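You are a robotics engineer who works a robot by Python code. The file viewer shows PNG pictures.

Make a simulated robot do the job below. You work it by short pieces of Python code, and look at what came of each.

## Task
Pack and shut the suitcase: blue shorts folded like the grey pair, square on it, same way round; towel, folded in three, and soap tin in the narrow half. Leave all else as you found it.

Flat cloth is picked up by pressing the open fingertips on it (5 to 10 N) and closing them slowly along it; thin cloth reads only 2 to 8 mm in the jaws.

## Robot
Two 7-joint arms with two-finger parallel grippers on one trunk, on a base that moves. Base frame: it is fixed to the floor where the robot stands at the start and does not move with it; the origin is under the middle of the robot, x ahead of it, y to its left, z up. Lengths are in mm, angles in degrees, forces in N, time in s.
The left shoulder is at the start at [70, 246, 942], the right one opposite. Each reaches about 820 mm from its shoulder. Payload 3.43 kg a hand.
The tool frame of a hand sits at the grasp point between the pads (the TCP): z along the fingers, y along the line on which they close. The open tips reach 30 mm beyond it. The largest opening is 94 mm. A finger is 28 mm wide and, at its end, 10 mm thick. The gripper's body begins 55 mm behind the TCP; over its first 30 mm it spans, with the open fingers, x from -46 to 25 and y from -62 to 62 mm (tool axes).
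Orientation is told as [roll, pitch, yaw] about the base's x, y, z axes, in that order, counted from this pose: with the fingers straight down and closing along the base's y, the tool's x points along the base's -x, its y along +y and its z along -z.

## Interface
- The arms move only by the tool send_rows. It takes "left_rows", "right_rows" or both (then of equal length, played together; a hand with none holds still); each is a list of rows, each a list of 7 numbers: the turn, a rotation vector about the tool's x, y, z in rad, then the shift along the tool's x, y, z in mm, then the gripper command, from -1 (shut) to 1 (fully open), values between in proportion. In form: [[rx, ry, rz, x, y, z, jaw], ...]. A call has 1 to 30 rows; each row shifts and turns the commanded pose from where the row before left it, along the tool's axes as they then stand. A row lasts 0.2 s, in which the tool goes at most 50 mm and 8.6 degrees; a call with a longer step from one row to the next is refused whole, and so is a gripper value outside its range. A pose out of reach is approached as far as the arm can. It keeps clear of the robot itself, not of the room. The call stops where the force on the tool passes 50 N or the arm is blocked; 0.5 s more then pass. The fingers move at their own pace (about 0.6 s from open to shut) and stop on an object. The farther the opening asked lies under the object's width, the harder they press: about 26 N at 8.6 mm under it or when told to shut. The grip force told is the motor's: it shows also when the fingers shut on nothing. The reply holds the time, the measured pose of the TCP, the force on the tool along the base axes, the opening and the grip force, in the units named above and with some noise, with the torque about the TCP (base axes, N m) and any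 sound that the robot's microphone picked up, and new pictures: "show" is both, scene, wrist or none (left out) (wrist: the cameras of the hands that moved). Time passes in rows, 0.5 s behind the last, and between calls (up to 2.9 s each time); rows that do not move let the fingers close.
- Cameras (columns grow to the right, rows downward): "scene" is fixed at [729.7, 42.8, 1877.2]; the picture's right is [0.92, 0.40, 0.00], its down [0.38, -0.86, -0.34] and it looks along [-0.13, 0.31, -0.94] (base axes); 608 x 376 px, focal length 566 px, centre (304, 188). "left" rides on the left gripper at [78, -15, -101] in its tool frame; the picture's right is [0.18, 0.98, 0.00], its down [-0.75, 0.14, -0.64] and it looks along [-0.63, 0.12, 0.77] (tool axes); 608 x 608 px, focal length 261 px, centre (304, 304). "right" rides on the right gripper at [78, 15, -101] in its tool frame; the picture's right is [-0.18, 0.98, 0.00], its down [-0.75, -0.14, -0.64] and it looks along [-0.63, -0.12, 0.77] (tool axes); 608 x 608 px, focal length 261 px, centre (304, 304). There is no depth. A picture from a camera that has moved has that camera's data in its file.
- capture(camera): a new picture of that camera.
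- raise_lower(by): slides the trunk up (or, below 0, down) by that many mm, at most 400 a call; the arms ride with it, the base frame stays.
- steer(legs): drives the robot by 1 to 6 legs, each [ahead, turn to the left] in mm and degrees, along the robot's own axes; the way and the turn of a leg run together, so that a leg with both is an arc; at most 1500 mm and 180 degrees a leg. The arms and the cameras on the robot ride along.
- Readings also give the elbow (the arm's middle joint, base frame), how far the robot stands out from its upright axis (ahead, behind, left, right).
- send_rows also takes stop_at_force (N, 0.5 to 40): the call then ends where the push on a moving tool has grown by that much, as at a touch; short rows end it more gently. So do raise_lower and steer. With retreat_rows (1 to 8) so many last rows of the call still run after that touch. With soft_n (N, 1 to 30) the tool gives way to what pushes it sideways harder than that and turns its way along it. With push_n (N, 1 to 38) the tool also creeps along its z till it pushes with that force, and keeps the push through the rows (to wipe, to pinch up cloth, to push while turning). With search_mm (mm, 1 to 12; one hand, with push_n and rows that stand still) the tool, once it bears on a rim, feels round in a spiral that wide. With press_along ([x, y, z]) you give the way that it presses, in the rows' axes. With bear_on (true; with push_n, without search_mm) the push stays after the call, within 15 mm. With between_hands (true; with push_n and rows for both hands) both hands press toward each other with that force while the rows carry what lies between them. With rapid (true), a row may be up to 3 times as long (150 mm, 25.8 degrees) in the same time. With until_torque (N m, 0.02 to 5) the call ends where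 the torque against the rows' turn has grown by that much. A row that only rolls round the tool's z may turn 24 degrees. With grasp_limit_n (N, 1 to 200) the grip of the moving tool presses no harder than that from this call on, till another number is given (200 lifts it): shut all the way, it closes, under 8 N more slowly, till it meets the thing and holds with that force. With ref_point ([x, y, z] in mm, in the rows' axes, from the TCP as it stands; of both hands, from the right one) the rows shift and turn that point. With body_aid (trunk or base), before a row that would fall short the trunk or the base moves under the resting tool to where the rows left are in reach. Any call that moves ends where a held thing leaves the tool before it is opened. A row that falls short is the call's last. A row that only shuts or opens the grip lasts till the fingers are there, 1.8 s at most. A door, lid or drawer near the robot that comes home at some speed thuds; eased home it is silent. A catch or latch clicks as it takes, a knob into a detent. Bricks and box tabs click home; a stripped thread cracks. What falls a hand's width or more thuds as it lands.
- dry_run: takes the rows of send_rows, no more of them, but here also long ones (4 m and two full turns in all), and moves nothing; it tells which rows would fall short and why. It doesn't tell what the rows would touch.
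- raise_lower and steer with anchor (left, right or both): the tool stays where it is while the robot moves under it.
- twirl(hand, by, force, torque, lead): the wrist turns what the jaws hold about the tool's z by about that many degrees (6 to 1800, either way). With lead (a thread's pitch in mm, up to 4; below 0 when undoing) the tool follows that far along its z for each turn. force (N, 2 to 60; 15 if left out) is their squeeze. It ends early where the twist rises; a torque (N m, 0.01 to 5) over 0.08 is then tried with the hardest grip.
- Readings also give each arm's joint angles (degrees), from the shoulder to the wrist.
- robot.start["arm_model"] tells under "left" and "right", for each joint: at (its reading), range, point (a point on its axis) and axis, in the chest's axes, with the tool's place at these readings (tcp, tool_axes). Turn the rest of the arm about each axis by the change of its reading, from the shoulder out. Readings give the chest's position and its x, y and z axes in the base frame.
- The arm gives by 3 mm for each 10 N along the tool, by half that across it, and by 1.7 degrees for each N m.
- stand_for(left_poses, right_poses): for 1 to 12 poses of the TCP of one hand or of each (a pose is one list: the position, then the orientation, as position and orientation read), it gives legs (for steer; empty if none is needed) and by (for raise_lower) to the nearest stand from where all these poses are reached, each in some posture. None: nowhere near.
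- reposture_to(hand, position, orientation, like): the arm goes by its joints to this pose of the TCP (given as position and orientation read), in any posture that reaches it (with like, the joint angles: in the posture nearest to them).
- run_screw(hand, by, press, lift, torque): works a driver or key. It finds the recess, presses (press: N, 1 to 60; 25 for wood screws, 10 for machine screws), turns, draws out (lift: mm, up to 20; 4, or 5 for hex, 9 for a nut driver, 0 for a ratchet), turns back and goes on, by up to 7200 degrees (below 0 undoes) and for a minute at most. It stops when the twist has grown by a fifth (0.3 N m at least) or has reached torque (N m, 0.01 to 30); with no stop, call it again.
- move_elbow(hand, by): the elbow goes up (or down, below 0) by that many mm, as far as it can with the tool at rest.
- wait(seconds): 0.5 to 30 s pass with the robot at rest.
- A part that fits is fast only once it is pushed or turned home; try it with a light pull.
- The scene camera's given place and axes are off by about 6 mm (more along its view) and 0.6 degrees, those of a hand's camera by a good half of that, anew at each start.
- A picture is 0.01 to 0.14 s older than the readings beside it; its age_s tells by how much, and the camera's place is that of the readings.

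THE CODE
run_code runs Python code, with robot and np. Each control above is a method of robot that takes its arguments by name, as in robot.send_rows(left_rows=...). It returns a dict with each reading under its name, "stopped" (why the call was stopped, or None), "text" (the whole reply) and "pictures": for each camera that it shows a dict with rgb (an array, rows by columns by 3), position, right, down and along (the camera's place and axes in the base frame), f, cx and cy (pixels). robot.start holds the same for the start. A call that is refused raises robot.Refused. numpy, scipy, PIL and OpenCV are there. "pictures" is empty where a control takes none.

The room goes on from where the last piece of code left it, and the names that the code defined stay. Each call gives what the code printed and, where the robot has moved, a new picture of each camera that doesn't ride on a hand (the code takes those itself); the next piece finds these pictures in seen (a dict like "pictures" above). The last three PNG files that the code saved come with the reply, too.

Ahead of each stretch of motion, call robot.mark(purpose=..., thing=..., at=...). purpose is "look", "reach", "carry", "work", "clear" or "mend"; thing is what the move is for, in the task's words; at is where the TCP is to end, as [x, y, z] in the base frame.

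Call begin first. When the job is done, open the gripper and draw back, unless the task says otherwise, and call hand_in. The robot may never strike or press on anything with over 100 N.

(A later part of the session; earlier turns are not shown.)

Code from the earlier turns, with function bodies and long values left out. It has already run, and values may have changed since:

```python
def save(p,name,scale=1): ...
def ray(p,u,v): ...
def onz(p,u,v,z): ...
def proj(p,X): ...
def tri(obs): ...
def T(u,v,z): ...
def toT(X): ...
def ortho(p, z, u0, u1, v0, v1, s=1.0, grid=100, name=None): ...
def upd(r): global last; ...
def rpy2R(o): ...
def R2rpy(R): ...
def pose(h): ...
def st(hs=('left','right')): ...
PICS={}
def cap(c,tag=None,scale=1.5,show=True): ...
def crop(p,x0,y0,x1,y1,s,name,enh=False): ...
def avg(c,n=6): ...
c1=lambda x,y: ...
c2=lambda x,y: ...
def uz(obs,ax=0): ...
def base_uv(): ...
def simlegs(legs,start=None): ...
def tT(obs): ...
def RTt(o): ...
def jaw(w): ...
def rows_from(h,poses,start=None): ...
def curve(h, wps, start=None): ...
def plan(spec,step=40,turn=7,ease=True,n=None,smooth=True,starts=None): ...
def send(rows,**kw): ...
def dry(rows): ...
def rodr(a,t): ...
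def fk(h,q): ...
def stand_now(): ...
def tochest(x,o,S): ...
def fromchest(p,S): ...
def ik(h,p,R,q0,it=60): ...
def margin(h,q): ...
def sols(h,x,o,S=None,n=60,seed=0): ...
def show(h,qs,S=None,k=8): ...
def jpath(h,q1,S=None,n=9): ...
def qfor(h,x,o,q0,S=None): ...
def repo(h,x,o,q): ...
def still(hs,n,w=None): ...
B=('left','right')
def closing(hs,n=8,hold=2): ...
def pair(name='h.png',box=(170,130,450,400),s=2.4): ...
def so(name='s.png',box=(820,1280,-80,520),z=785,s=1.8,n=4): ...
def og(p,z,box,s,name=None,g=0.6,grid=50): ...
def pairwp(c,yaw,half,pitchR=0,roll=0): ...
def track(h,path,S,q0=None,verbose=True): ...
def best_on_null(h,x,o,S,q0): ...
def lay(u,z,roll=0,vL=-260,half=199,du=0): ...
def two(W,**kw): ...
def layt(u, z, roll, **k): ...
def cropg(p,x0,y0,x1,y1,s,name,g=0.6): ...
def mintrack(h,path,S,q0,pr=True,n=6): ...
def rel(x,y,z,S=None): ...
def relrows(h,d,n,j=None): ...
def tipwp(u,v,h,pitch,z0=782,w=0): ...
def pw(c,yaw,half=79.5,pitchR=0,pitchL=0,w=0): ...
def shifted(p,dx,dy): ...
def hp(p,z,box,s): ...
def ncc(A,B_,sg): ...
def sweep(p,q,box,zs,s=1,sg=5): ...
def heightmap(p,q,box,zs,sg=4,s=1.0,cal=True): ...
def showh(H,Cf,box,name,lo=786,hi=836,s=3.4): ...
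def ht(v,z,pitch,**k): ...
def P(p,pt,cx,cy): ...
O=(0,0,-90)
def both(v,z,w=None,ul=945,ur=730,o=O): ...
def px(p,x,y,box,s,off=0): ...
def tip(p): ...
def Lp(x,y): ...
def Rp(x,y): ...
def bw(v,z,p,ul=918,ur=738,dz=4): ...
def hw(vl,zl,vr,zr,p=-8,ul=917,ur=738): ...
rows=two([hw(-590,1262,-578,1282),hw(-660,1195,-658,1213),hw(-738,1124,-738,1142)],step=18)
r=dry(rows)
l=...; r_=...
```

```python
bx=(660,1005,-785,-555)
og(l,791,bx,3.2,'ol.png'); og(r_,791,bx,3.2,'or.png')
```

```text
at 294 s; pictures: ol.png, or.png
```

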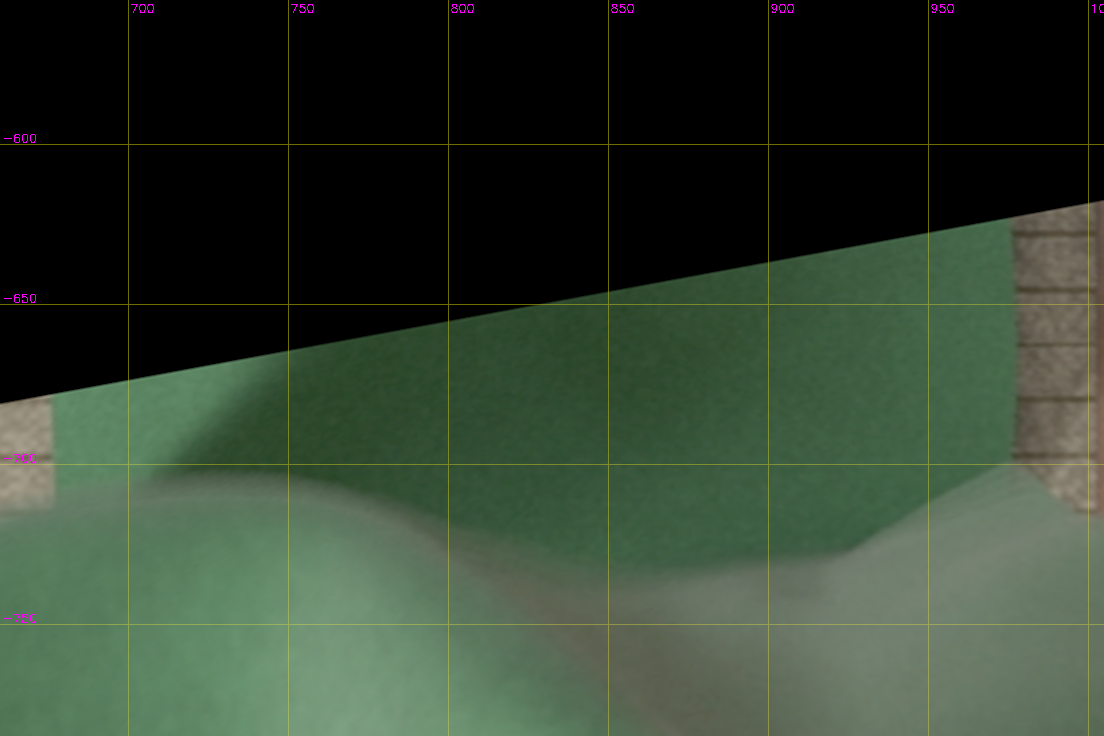

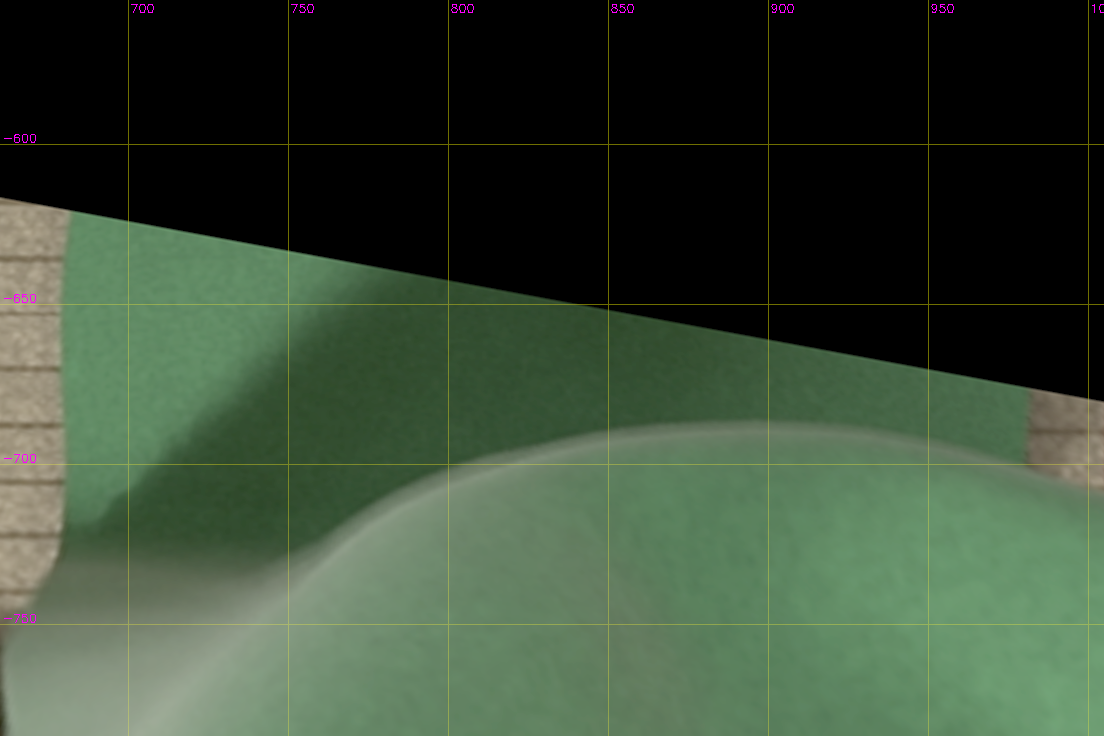

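```python
robot.mark(purpose='work',thing='towel',at=T(738,-665,1066).tolist())
rows=two([hw(-720,1100,-720,1118),hw(-665,1048,-665,1066)],step=18)
r=dry(rows); print(r['text'][:100])
if 'short' not in r['text']:
    send(rows); st(B)
    l,r_=avg('left',6),avg('right',6)
    PICS['l30'],PICS['r30']=l,r_
    pair('h.png',box=(60,0,560,300),s=1.45)
    bx=(660,1005,-785,-545)
    og(l,791,bx,3.2,'ol.png'); og(r_,791,bx,3.2,'or.png')
```

```text
7 rows: every row is in reach
every row is in reach
left joints allow a turn about the tool's z of: [200.0, -150.0]
right joints allow a turn about the tool's z of: [60.0, -350.0]
t 296.0 stopped None | base uv [ 407. -330.] hdg -45.4 chest z 1257.1
  left [ 916.6 -664.5 1049. ] rpyT [ -0.2  -8.1 -90. ] F [-0.2  0.2  0. ] w 4.7 g 26.2 elb [ 810. -373. 1413.] q [128, 4, 21, 79, -6, -54, -8]
  right [ 738.  -664.7 1066.6] rpyT [ -0.3  -7.8 -89.8] F [-0.1 -0.8 -0.2] w 3.7 g 26.4 elb [ 449. -753. 1381.] q [118, 9, 60, 95, -45, -82, 142]
at 297 s; pictures: scene, h.png, ol.png, or.png
```

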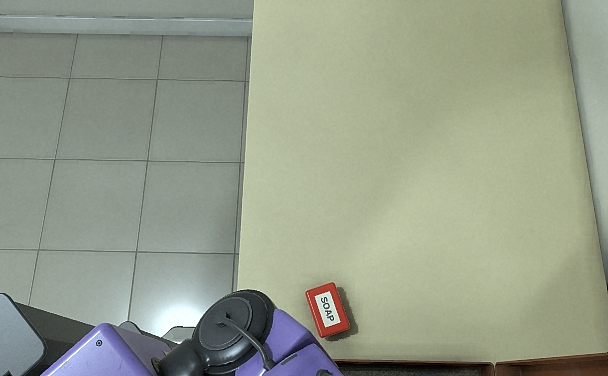

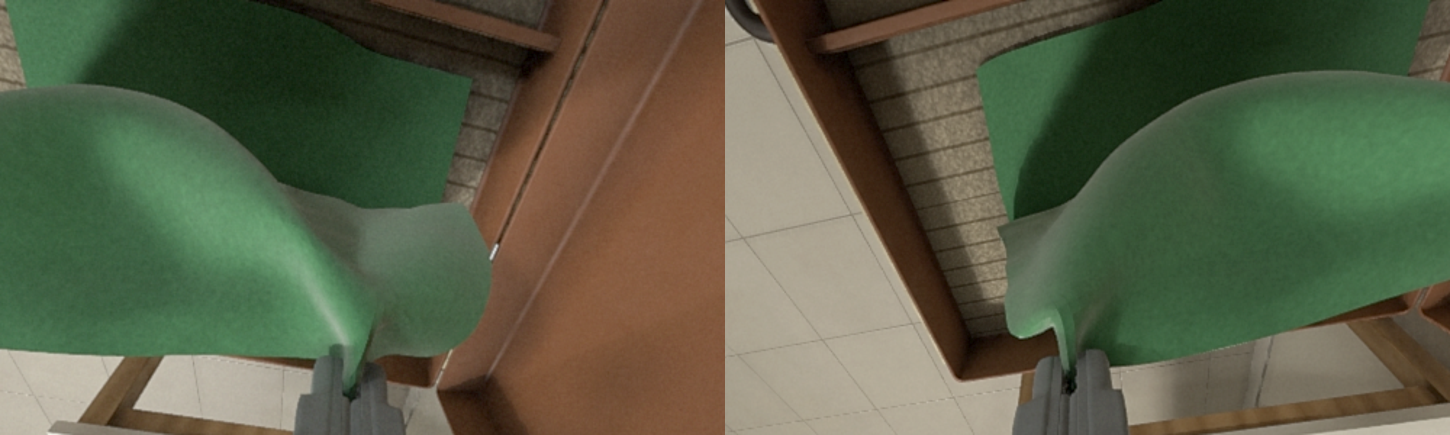

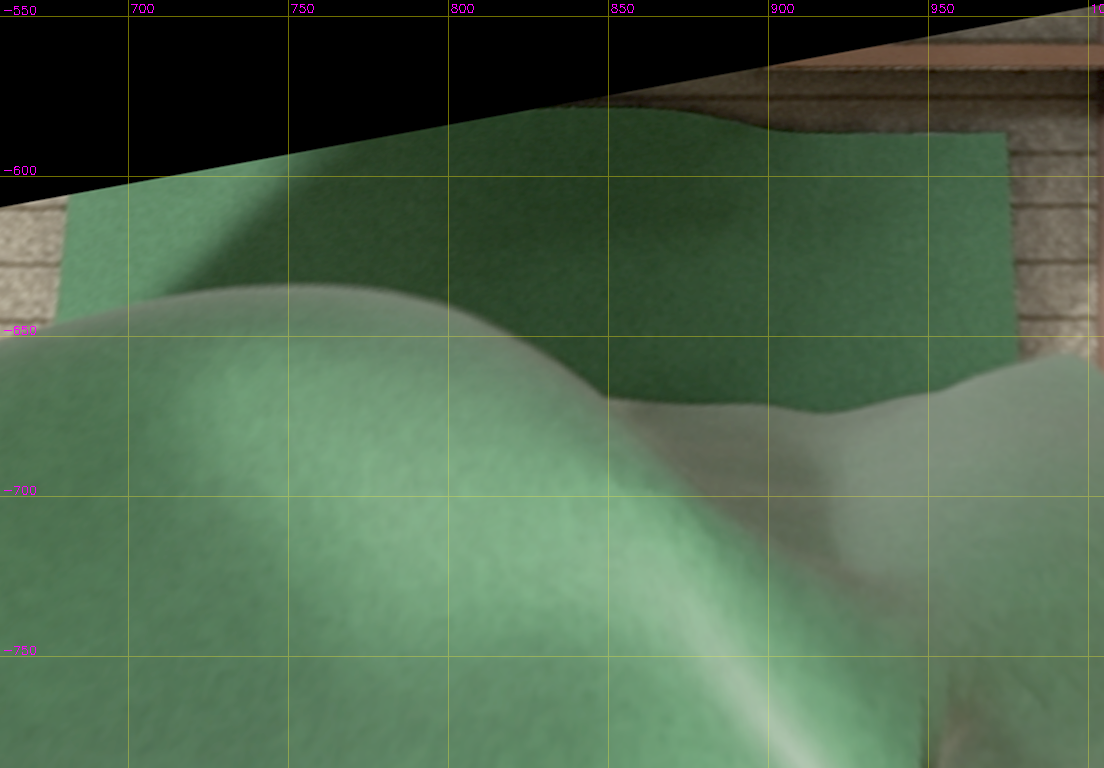

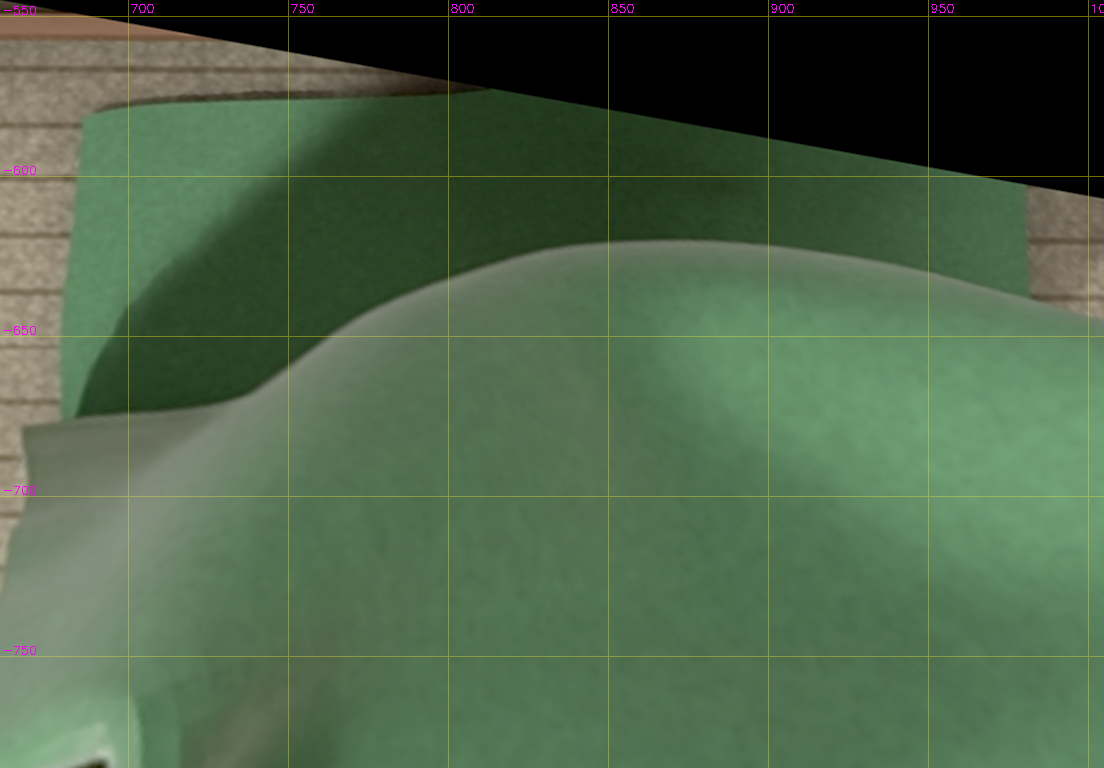

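```python
robot.mark(purpose='work',thing='towel',at=T(738,-575,975).tolist())
rows=two([hw(-575,960,-575,975,p=-3)],step=18)
r=dry(rows); print(r['text'][:100])
if 'short' not in r['text']:
    send(rows); st(B)
    r=robot.raise_lower(by=-118,anchor='both'); upd(r); print(r['stopped']); st(B)
    l,r_=avg('left',6),avg('right',6)
    PICS['l31'],PICS['r31']=l,r_
    pair('h.png',box=(40,40,570,380),s=1.4)
    bx=(660,1005,-785,-545)
    og(l,800,bx,3.2,'ol.png'); og(r_,800,bx,3.2,'or.png')
```

```text
9 rows: every row is in reach
every row is in reach
left joints allow a turn about the tool's z of: [200.0, -160.0]
right joints allow a turn about the tool's z of: [40.0, -340.0]
t 299.1 stopped None | base uv [ 407. -330.] hdg -45.4 chest z 1257.3
  left [ 916.8 -574.6  959.6] rpyT [  0.2  -2.8 -90. ] F [-0.2 -0.  -0.1] w 4.7 g 26.2 elb [ 827. -363. 1402.] q [126, 7, 14, 93, -15, -39, -11]
  right [ 737.7 -574.8  975.1] rpyT [  0.2  -2.9 -90. ] F [ 0.2 -0.1 -0.3] w 3.7 g 25.0 elb [ 498. -728. 1335.] q [109, -1, 58, 95, -54, -70, 150]
None
t 301.4 stopped None | base uv [ 407. -330.] hdg -45.4 chest z 1140.2
  left [ 917.  -574.3  960.8] rpyT [  0.3  -2.8 -90. ] F [-0.   0.2 -0.2] w 4.7 g 25.7 elb [ 803. -316. 1346.] q [141, 11, 16, 97, -9, -55, -8]
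  right [ 737.9 -574.8  975. ] rpyT [  0.1  -2.9 -89.9] F [-0.6 -0.3  0. ] w 3.7 g 26.5 elb [ 465. -729. 1276.] q [120, 4, 67, 97, -39, -83, 150]
at 301 s; pictures: scene, h.png, ol.png, or.png
```

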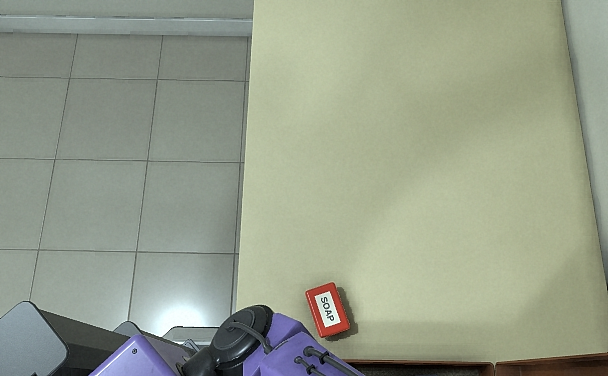

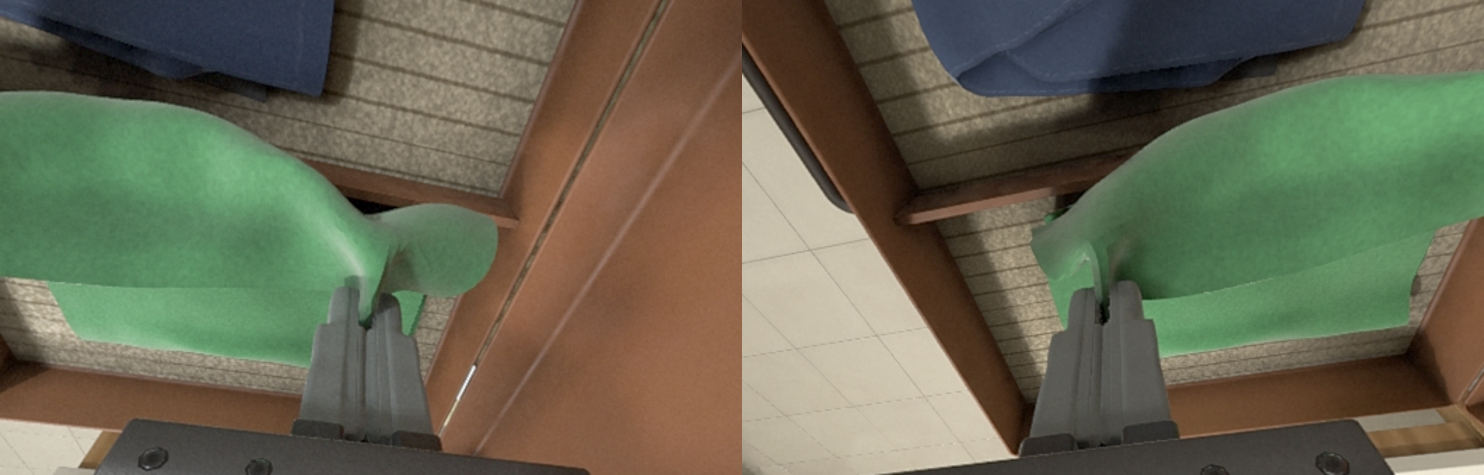

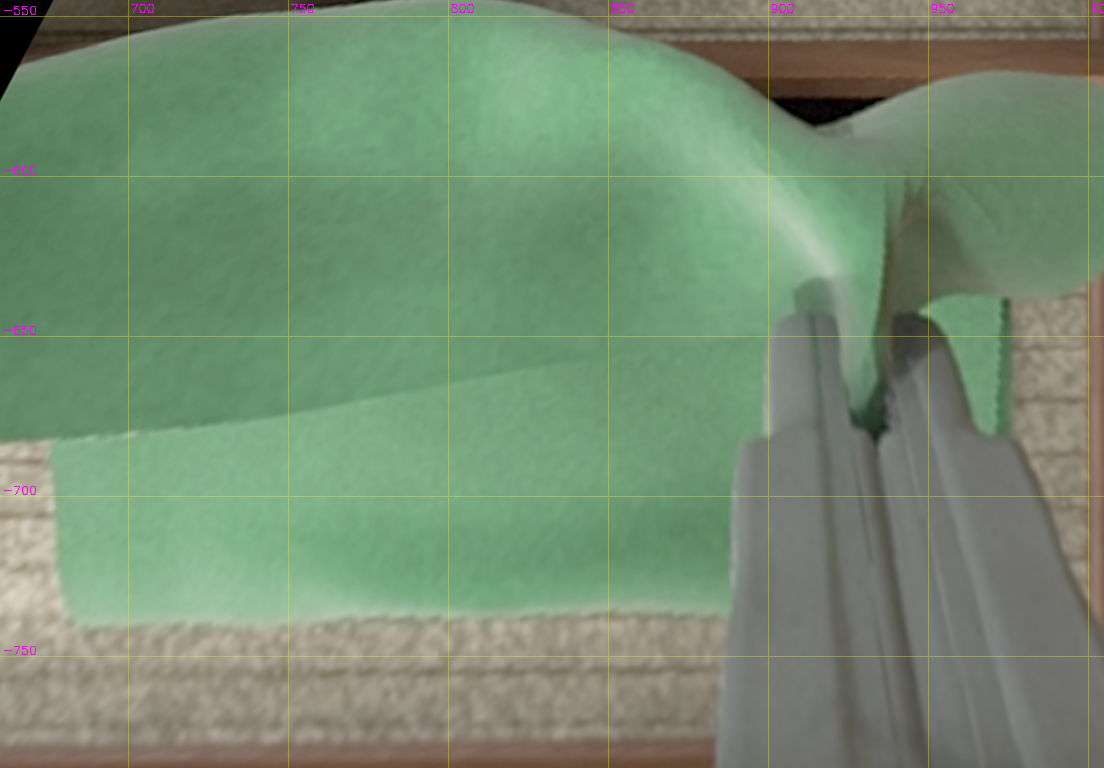

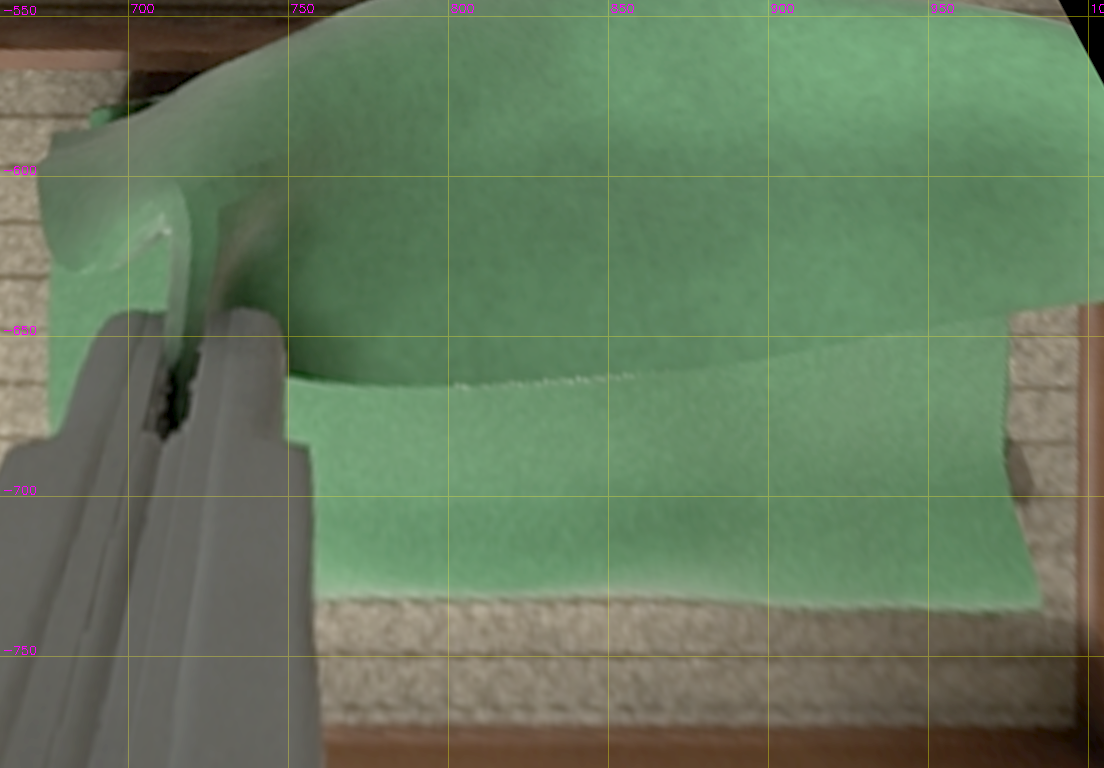

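```python
robot.mark(purpose='work',thing='towel',at=T(738,-732,866).tolist())
rows=two([hw(-615,932,-615,942,p=-2),hw(-675,895,-677,900,p=-1),hw(-728,866,-732,866,p=0)],step=16)
r=dry(rows); print(r['text'][:100])
if 'short' not in r['text']:
    send(rows); st(B)
    l,r_=avg('left',6),avg('right',6)
    PICS['l32'],PICS['r32']=l,r_
    pair('h.png',box=(40,0,570,380),s=1.4)
    bx=(660,1005,-785,-545)
    og(l,800,bx,3.2,'ol.png'); og(r_,800,bx,3.2,'or.png')
```

```text
13 rows: every row is in reach
every row is in reach
left joints allow a turn about the tool's z of: [190.0, -180.0]
right joints allow a turn about the tool's z of: [90.0, -320.0]
t 304.6 stopped None | base uv [ 407. -330.] hdg -45.4 chest z 1139.2
  left [ 916.4 -727.6  865. ] rpyT [ -0.4   0.1 -89.7] F [-0.   0.4 -0.1] w 4.7 g 26.0 elb [ 793. -442. 1181.] q [104, -8, 21, 43, 0, -75, -1]
  right [ 738.  -732.2  865.9] rpyT [ -0.1  -0.2 -90.1] F [-0.3  0.4 -0.5] w 3.7 g 26.6 elb [ 436. -791. 1191.] q [104, 16, 59, 86, -52, -76, 128]
at 305 s; pictures: scene, h.png, ol.png, or.png
```

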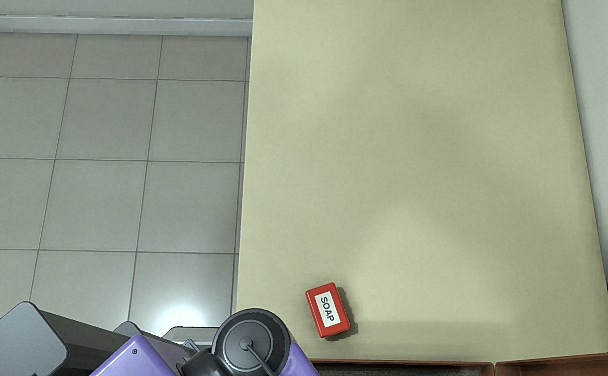

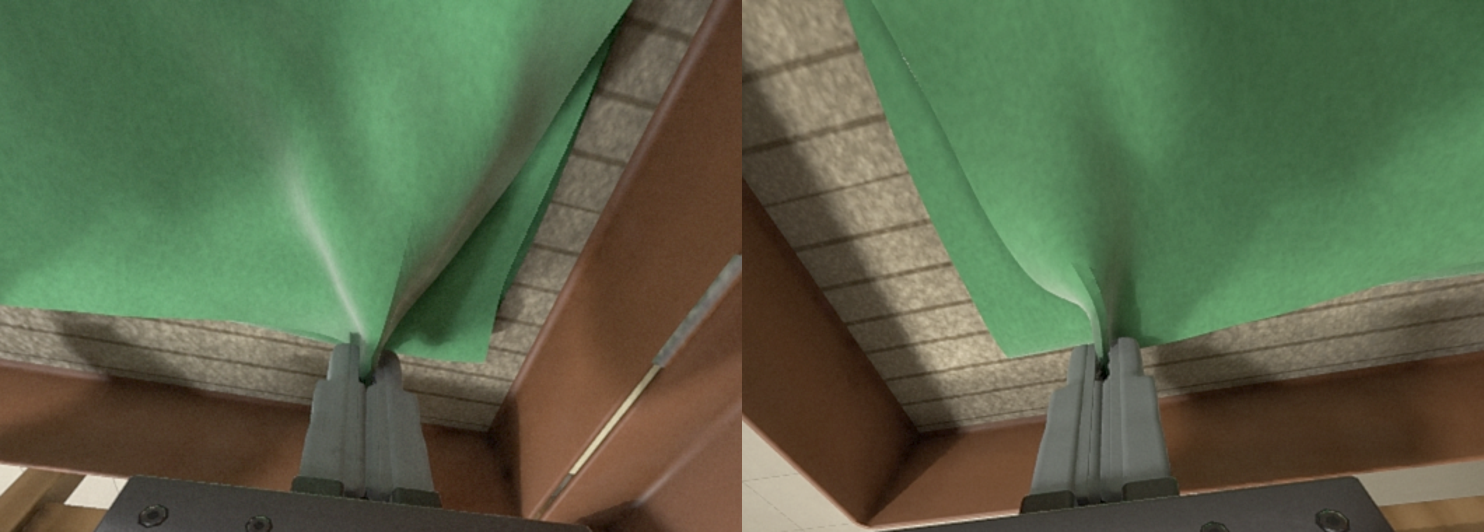

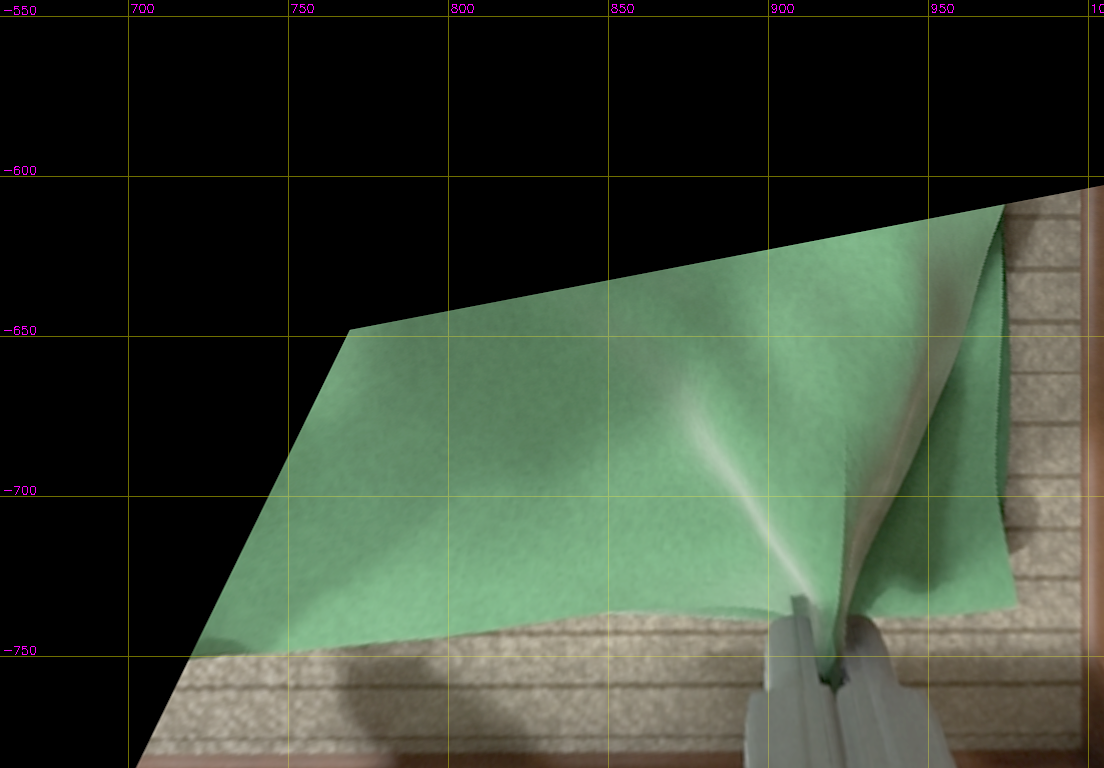

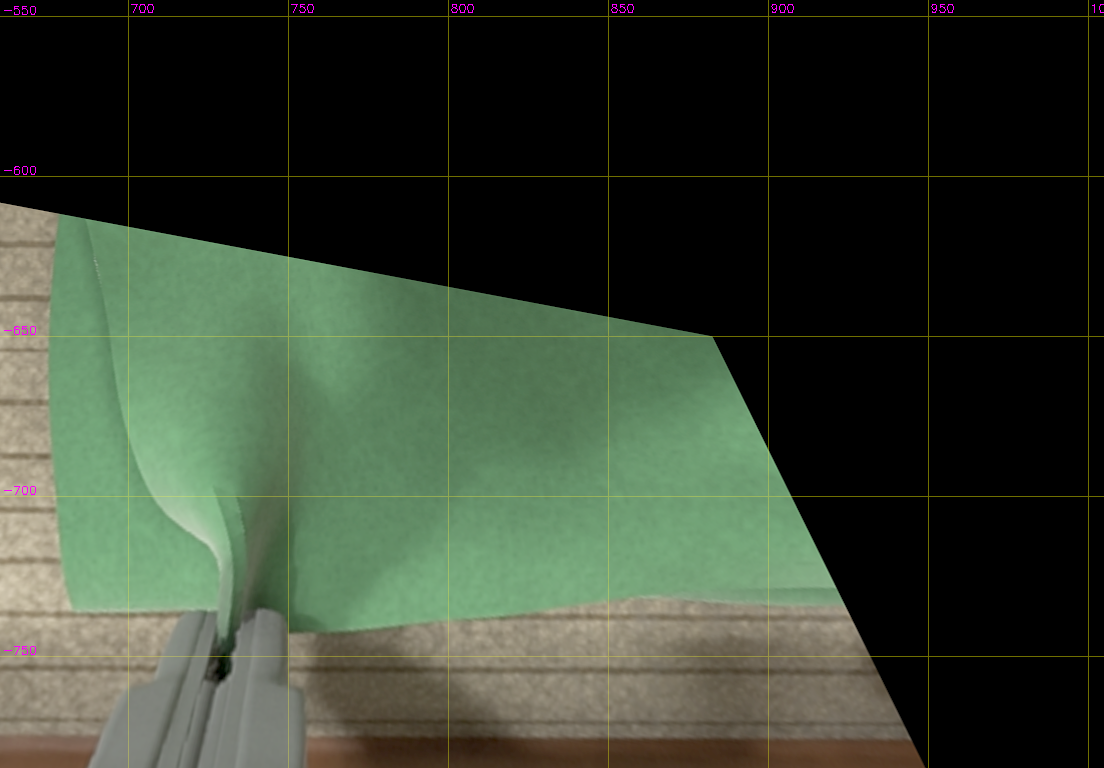

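```python
robot.mark(purpose='work',thing='towel',at=T(737,-736,837).tolist())
W=[(((917,-731,865),O,None),((758,-737,838),O,None)),
   (((897,-740,838),O,None),((737,-737,837),O,None)),
   (((916,-740,837),O,None),((737,-737,837),O,None))]
rows=two(W,step=9,smooth=False)
r=dry(rows); print(r['text'][:100])
if 'short' not in r['text']:
    send(rows); st(B)
    l,r_=avg('left',6),avg('right',6)
    PICS['l33'],PICS['r33']=l,r_
    pair('h.png',box=(110,40,500,380),s=1.9)
```

```text
11 rows: every row is in reach
every row is in reach
left joints allow a turn about the tool's z of: [180.0, -180.0]
right joints allow a turn about the tool's z of: [90.0, -310.0]
t 307.2 stopped None | base uv [ 407. -330.] hdg -45.4 chest z 1139.7
  left [ 916.2 -740.8  837.1] rpyT [  0.    0.1 -89.8] F [-0.8  0.4  0.1] w 4.7 g 25.5 elb [ 783. -452. 1136.] q [95, -11, 21, 30, 1, -79, 0]
  right [ 736.6 -736.7  837.2] rpyT [  0.3  -0.1 -90.1] F [0.2 0.3 0.3] w 3.7 g 26.1 elb [ 439. -792. 1175.] q [100, 16, 58, 84, -55, -73, 127]
at 307 s; pictures: scene, h.png
```

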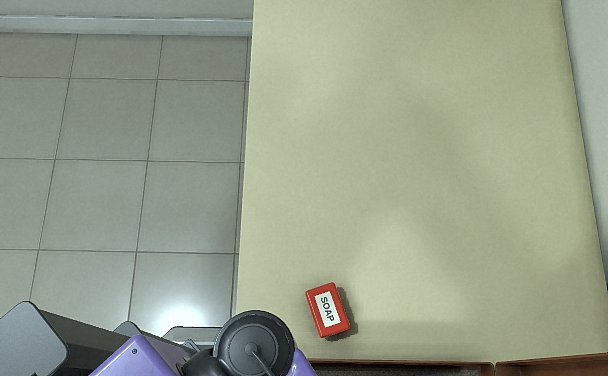

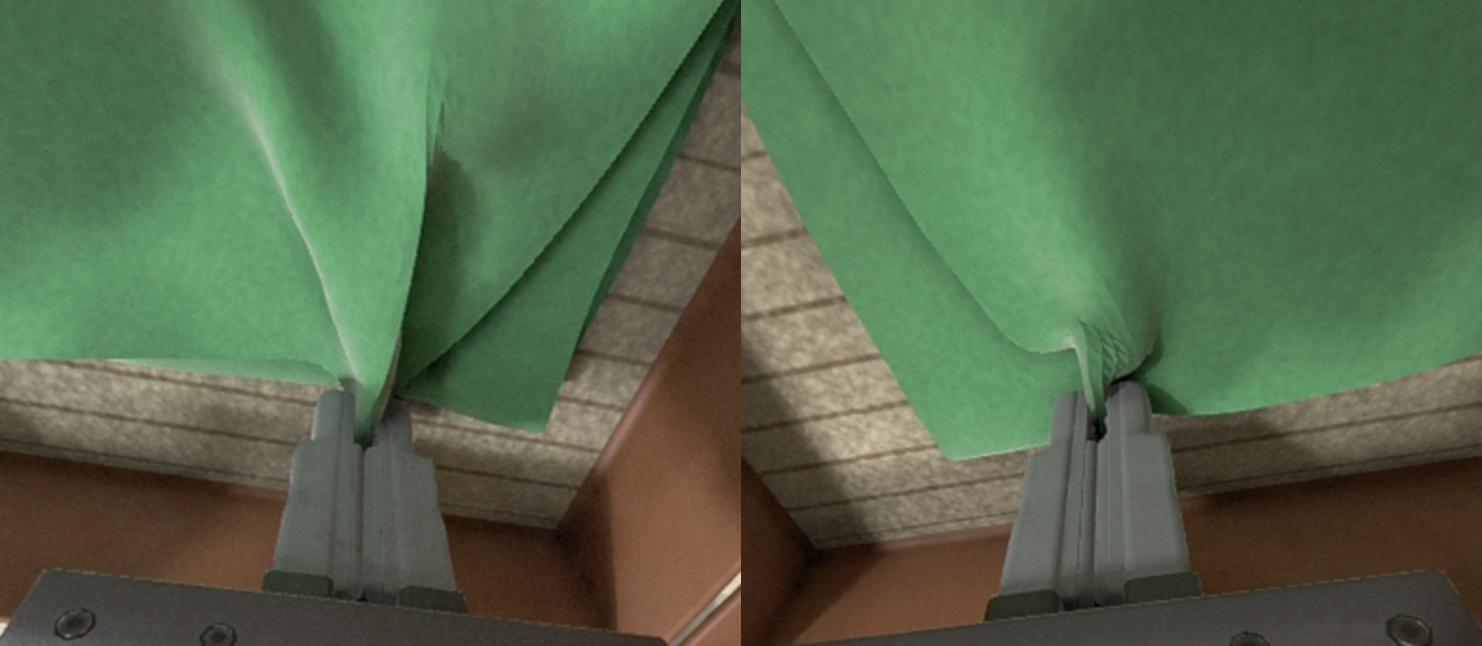

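```python
robot.mark(purpose='clear',thing='towel',at=T(725,-712,880).tolist())
W=[(((930,-740,837),O,50),((723,-737,837),O,50))]
rows=two(W,n=4,smooth=False)
send(rows); st(B)
rows=two([(((932,-735,862),O,52),((722,-733,862),O,52)),(((932,-712,885),O,52),((722,-710,885),O,52))],step=16)
send(rows); st(B)
l,r_=avg('left',6),avg('right',6)
PICS['l34'],PICS['r34']=l,r_
pair('h.png',box=(110,0,500,340),s=1.9)
bx=(660,1005,-785,-585)
og(l,805,bx,3.2,'ol.png',grid=25); og(r_,805,bx,3.2,'or.png',grid=25)
```

```text
left joints allow a turn about the tool's z of: [170.0, -180.0]
right joints allow a turn about the tool's z of: [90.0, -310.0]
t 308.5 stopped None | base uv [ 407. -330.] hdg -45.4 chest z 1139.7
  left [ 930.4 -740.6  836.9] rpyT [ -0.1   0.  -90.3] F [-0.1  0.4  0.1] w 49.6 g 0.1 elb [ 781. -453. 1112.] q [90, -11, 21, 21, 2, -84, -2]
  right [ 723.5 -737.5  836.9] rpyT [ -0.1   0.2 -89.7] F [-0.3 -0.2 -0.2] w 49.6 g 0.0 elb [ 430. -797. 1179.] q [101, 18, 57, 87, -56, -73, 127]
left joints allow a turn about the tool's z of: [190.0, -190.0]
right joints allow a turn about the tool's z of: [80.0, -330.0]
t 310.3 stopped None | base uv [ 407. -330.] hdg -45.4 chest z 1139.7
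  left [ 931.1 -711.5  885.2] rpyT [  0.3  -0.4 -89.9] F [-0.1  0.  -0.3] w 52.7 g 0.1 elb [ 801. -430. 1209.] q [109, -5, 21, 50, 0, -72, -3]
  right [ 721.5 -709.7  884.9] rpyT [  0.    0.2 -90.1] F [-0.2 -0.7 -1.1] w 52.7 g 0.0 elb [ 425. -793. 1210.] q [108, 18, 59, 93, -51, -76, 132]
at 310 s; pictures: scene, h.png, ol.png, or.png
```

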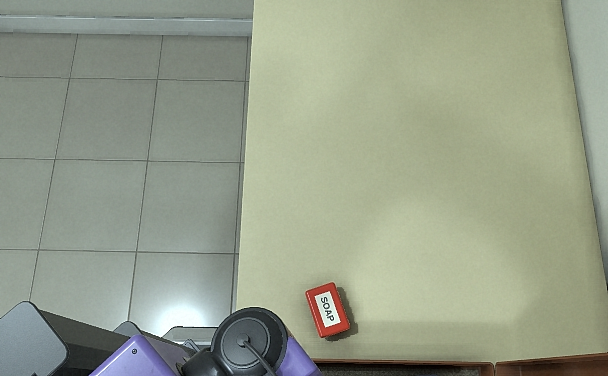

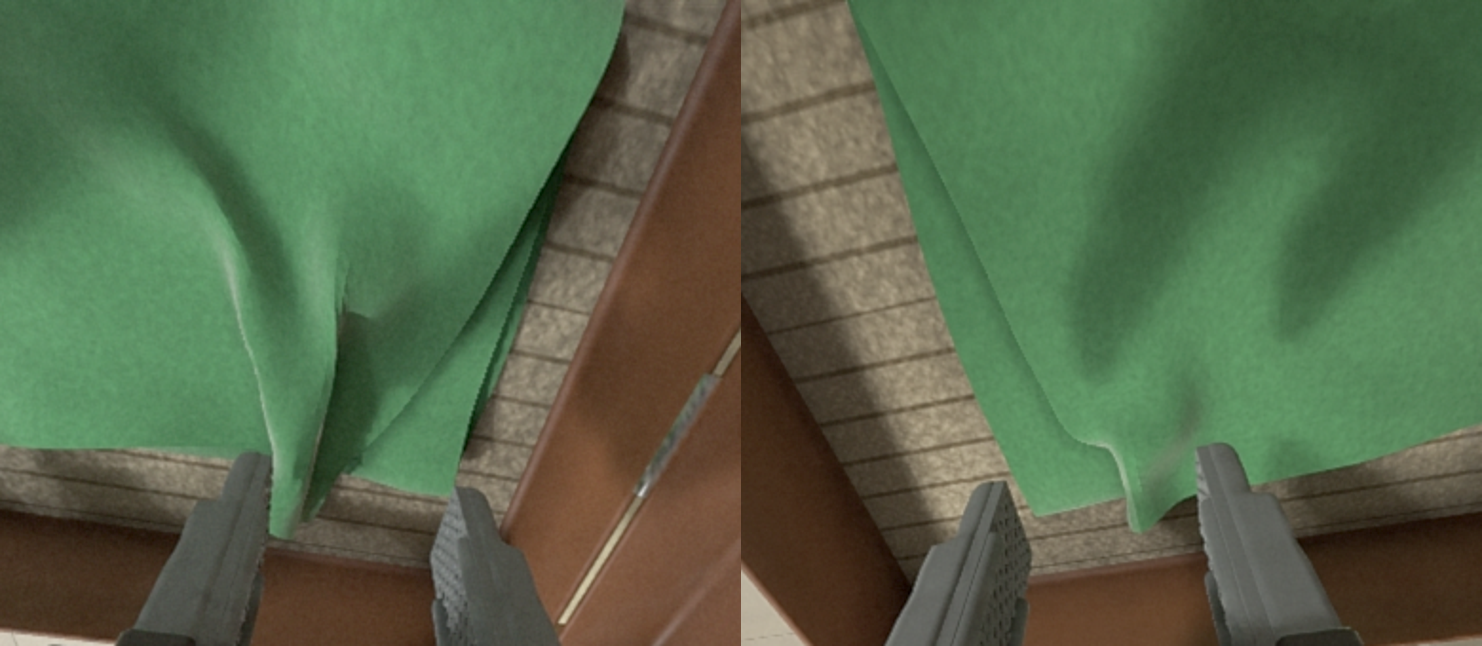

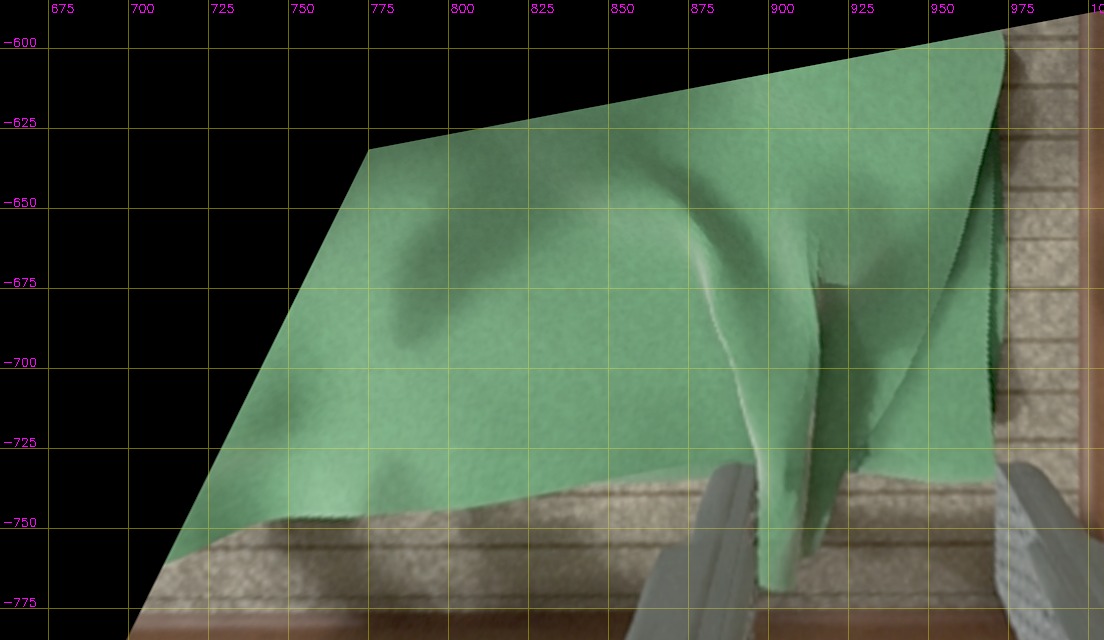

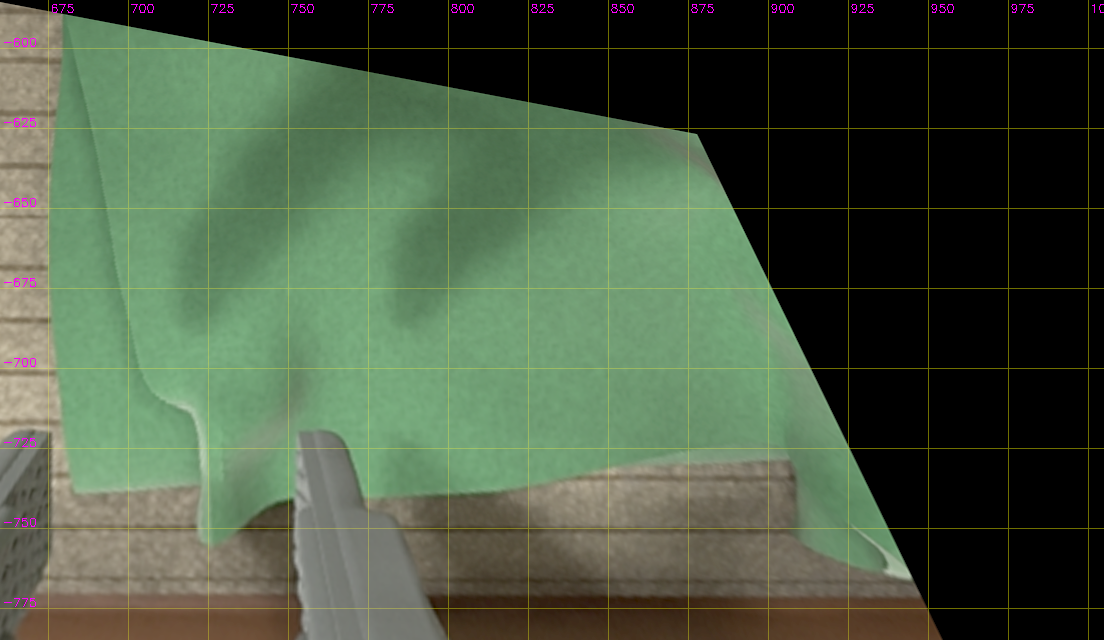

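```python
robot.mark(purpose='work',thing='towel',at=T(714,-690,830).tolist())
W=[(((935,-697,868),O,0),((716,-695,868),O,0)),(((935,-692,835),O,0),((714,-690,835),O,0))]
rows=two(W,step=12)
r=dry(rows); print(r['text'][:100])
if 'short' not in r['text']:
    send(rows); st(B)
    send(still(B,4),push_n=3.5); st(B)
    l,r_=avg('left',3),avg('right',3)
    pair('h.png',box=(110,0,500,340),s=1.9)
```

```text
6 rows: every row is in reach
every row is in reach
left joints allow a turn about the tool's z of: [190.0, -190.0]
right joints allow a turn about the tool's z of: [80.0, -320.0]
t 312.2 stopped None | base uv [ 407. -330.] hdg -45.4 chest z 1139.9
  left [ 935.6 -691.7  834.6] rpyT [  0.3   0.2 -89.9] F [-0.1  0.2 -0.1] w 0.0 g 18.5 elb [ 809. -429. 1191.] q [106, -4, 19, 52, -3, -65, -6]
  right [ 714.5 -690.   835.2] rpyT [ -0.1  -0.3 -90.2] F [-0.1  0.5 -0.2] w 0.0 g 19.3 elb [ 439. -789. 1190.] q [103, 16, 56, 94, -58, -70, 135]
left joints allow a turn about the tool's z of: [190.0, -190.0]
right joints allow a turn about the tool's z of: [80.0, -320.0]
t 313.4 stopped None | base uv [ 407. -330.] hdg -45.4 chest z 1140.0
  left [ 935.7 -691.7  830.4] rpyT [  0.3   0.2 -89.9] F [-0.3  0.3  1.1] w 0.0 g 19.4 elb [ 809. -430. 1187.] q [105, -4, 18, 52, -3, -65, -6]
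  right [ 714.1 -689.9  830.9] rpyT [  0.   -0.3 -90.1] F [-0.2 -0.   1.5] w 0.0 g 19.0 elb [ 441. -788. 1188.] q [103, 15, 56, 94, -59, -70, 135]
at 313 s; pictures: scene, h.png
```

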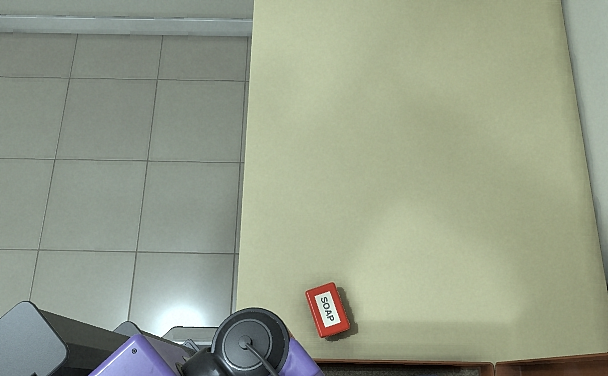

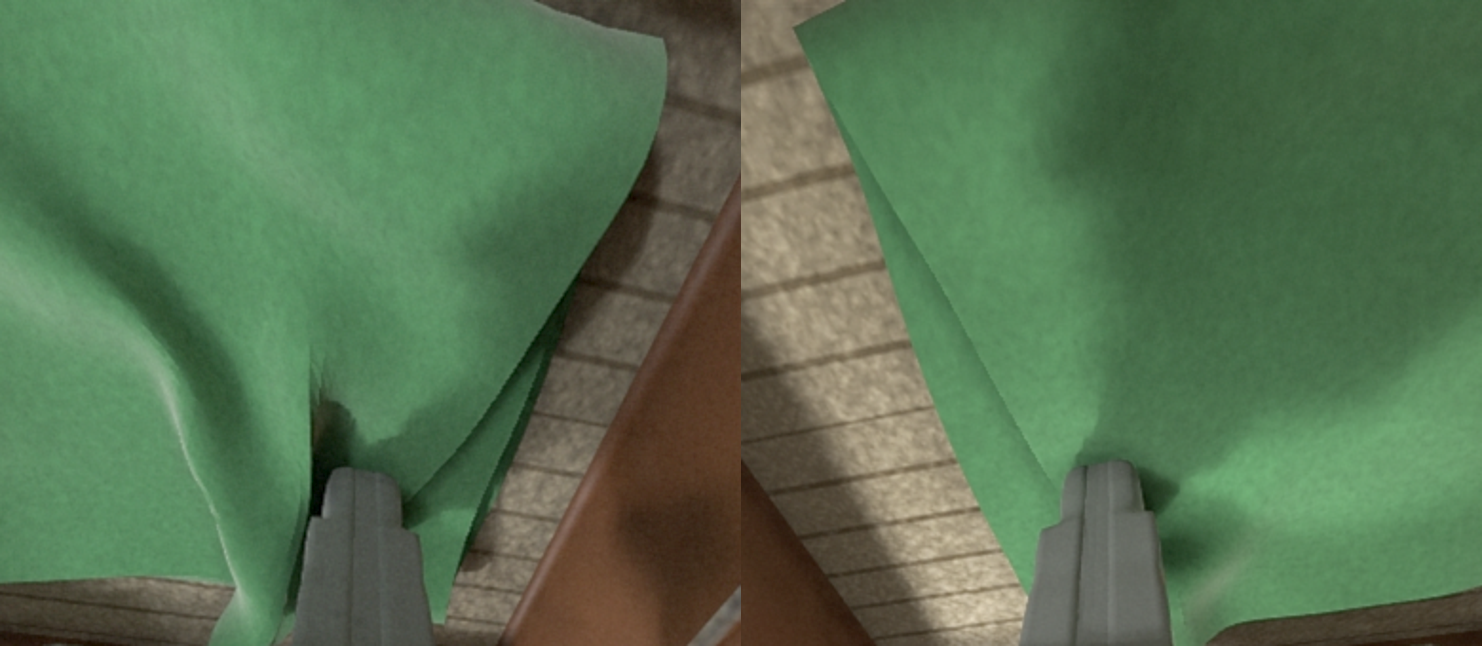

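```python
robot.mark(purpose='work',thing='towel',at=T(688,-690,830).tolist())
ra=relrows('left',(26,0,0),6); rb=relrows('right',(-26,0,0),6)
print(type(ra), ra if not isinstance(ra,list) else ra[0])
rows={}
for x,h in ((ra,'left'),(rb,'right')):
    if isinstance(x,dict): rows.update(x)
    else: rows[h+'_rows']=x
print(still(B,1).keys(), rows.keys())
if set(rows.keys())==set(still(B,1).keys()):
    send(rows,push_n=2.5); st(B)
    l,r_=avg('left',3),avg('right',3)
    pair('h.png',box=(110,0,500,340),s=1.9)
```

```text
<class 'list'> [0, 0, 0, -0.006211691845380954, 4.33326959447927, 0.022667470605531, -1.0]
dict_keys(['left_rows', 'right_rows']) dict_keys(['left_rows', 'right_rows'])
left joints allow a turn about the tool's z of: [180.0, -190.0]
right joints allow a turn about the tool's z of: [80.0, -320.0]
t 315.2 stopped None | base uv [ 407. -330.] hdg -45.4 chest z 1139.9
  left [ 960.8 -691.8  829.2] rpyT [  0.    0.3 -90. ] F [-2.8  0.2  2.3] w 0.0 g 18.9 elb [ 815. -428. 1165.] q [101, -3, 19, 43, -2, -70, -7]
  right [ 688.4 -689.8  829.6] rpyT [  0.1  -0.3 -90.1] F [1.5 0.1 1.5] w 0.0 g 19.2 elb [ 424. -797. 1196.] q [105, 19, 54, 100, -62, -67, 137]
at 315 s; pictures: scene, h.png
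```

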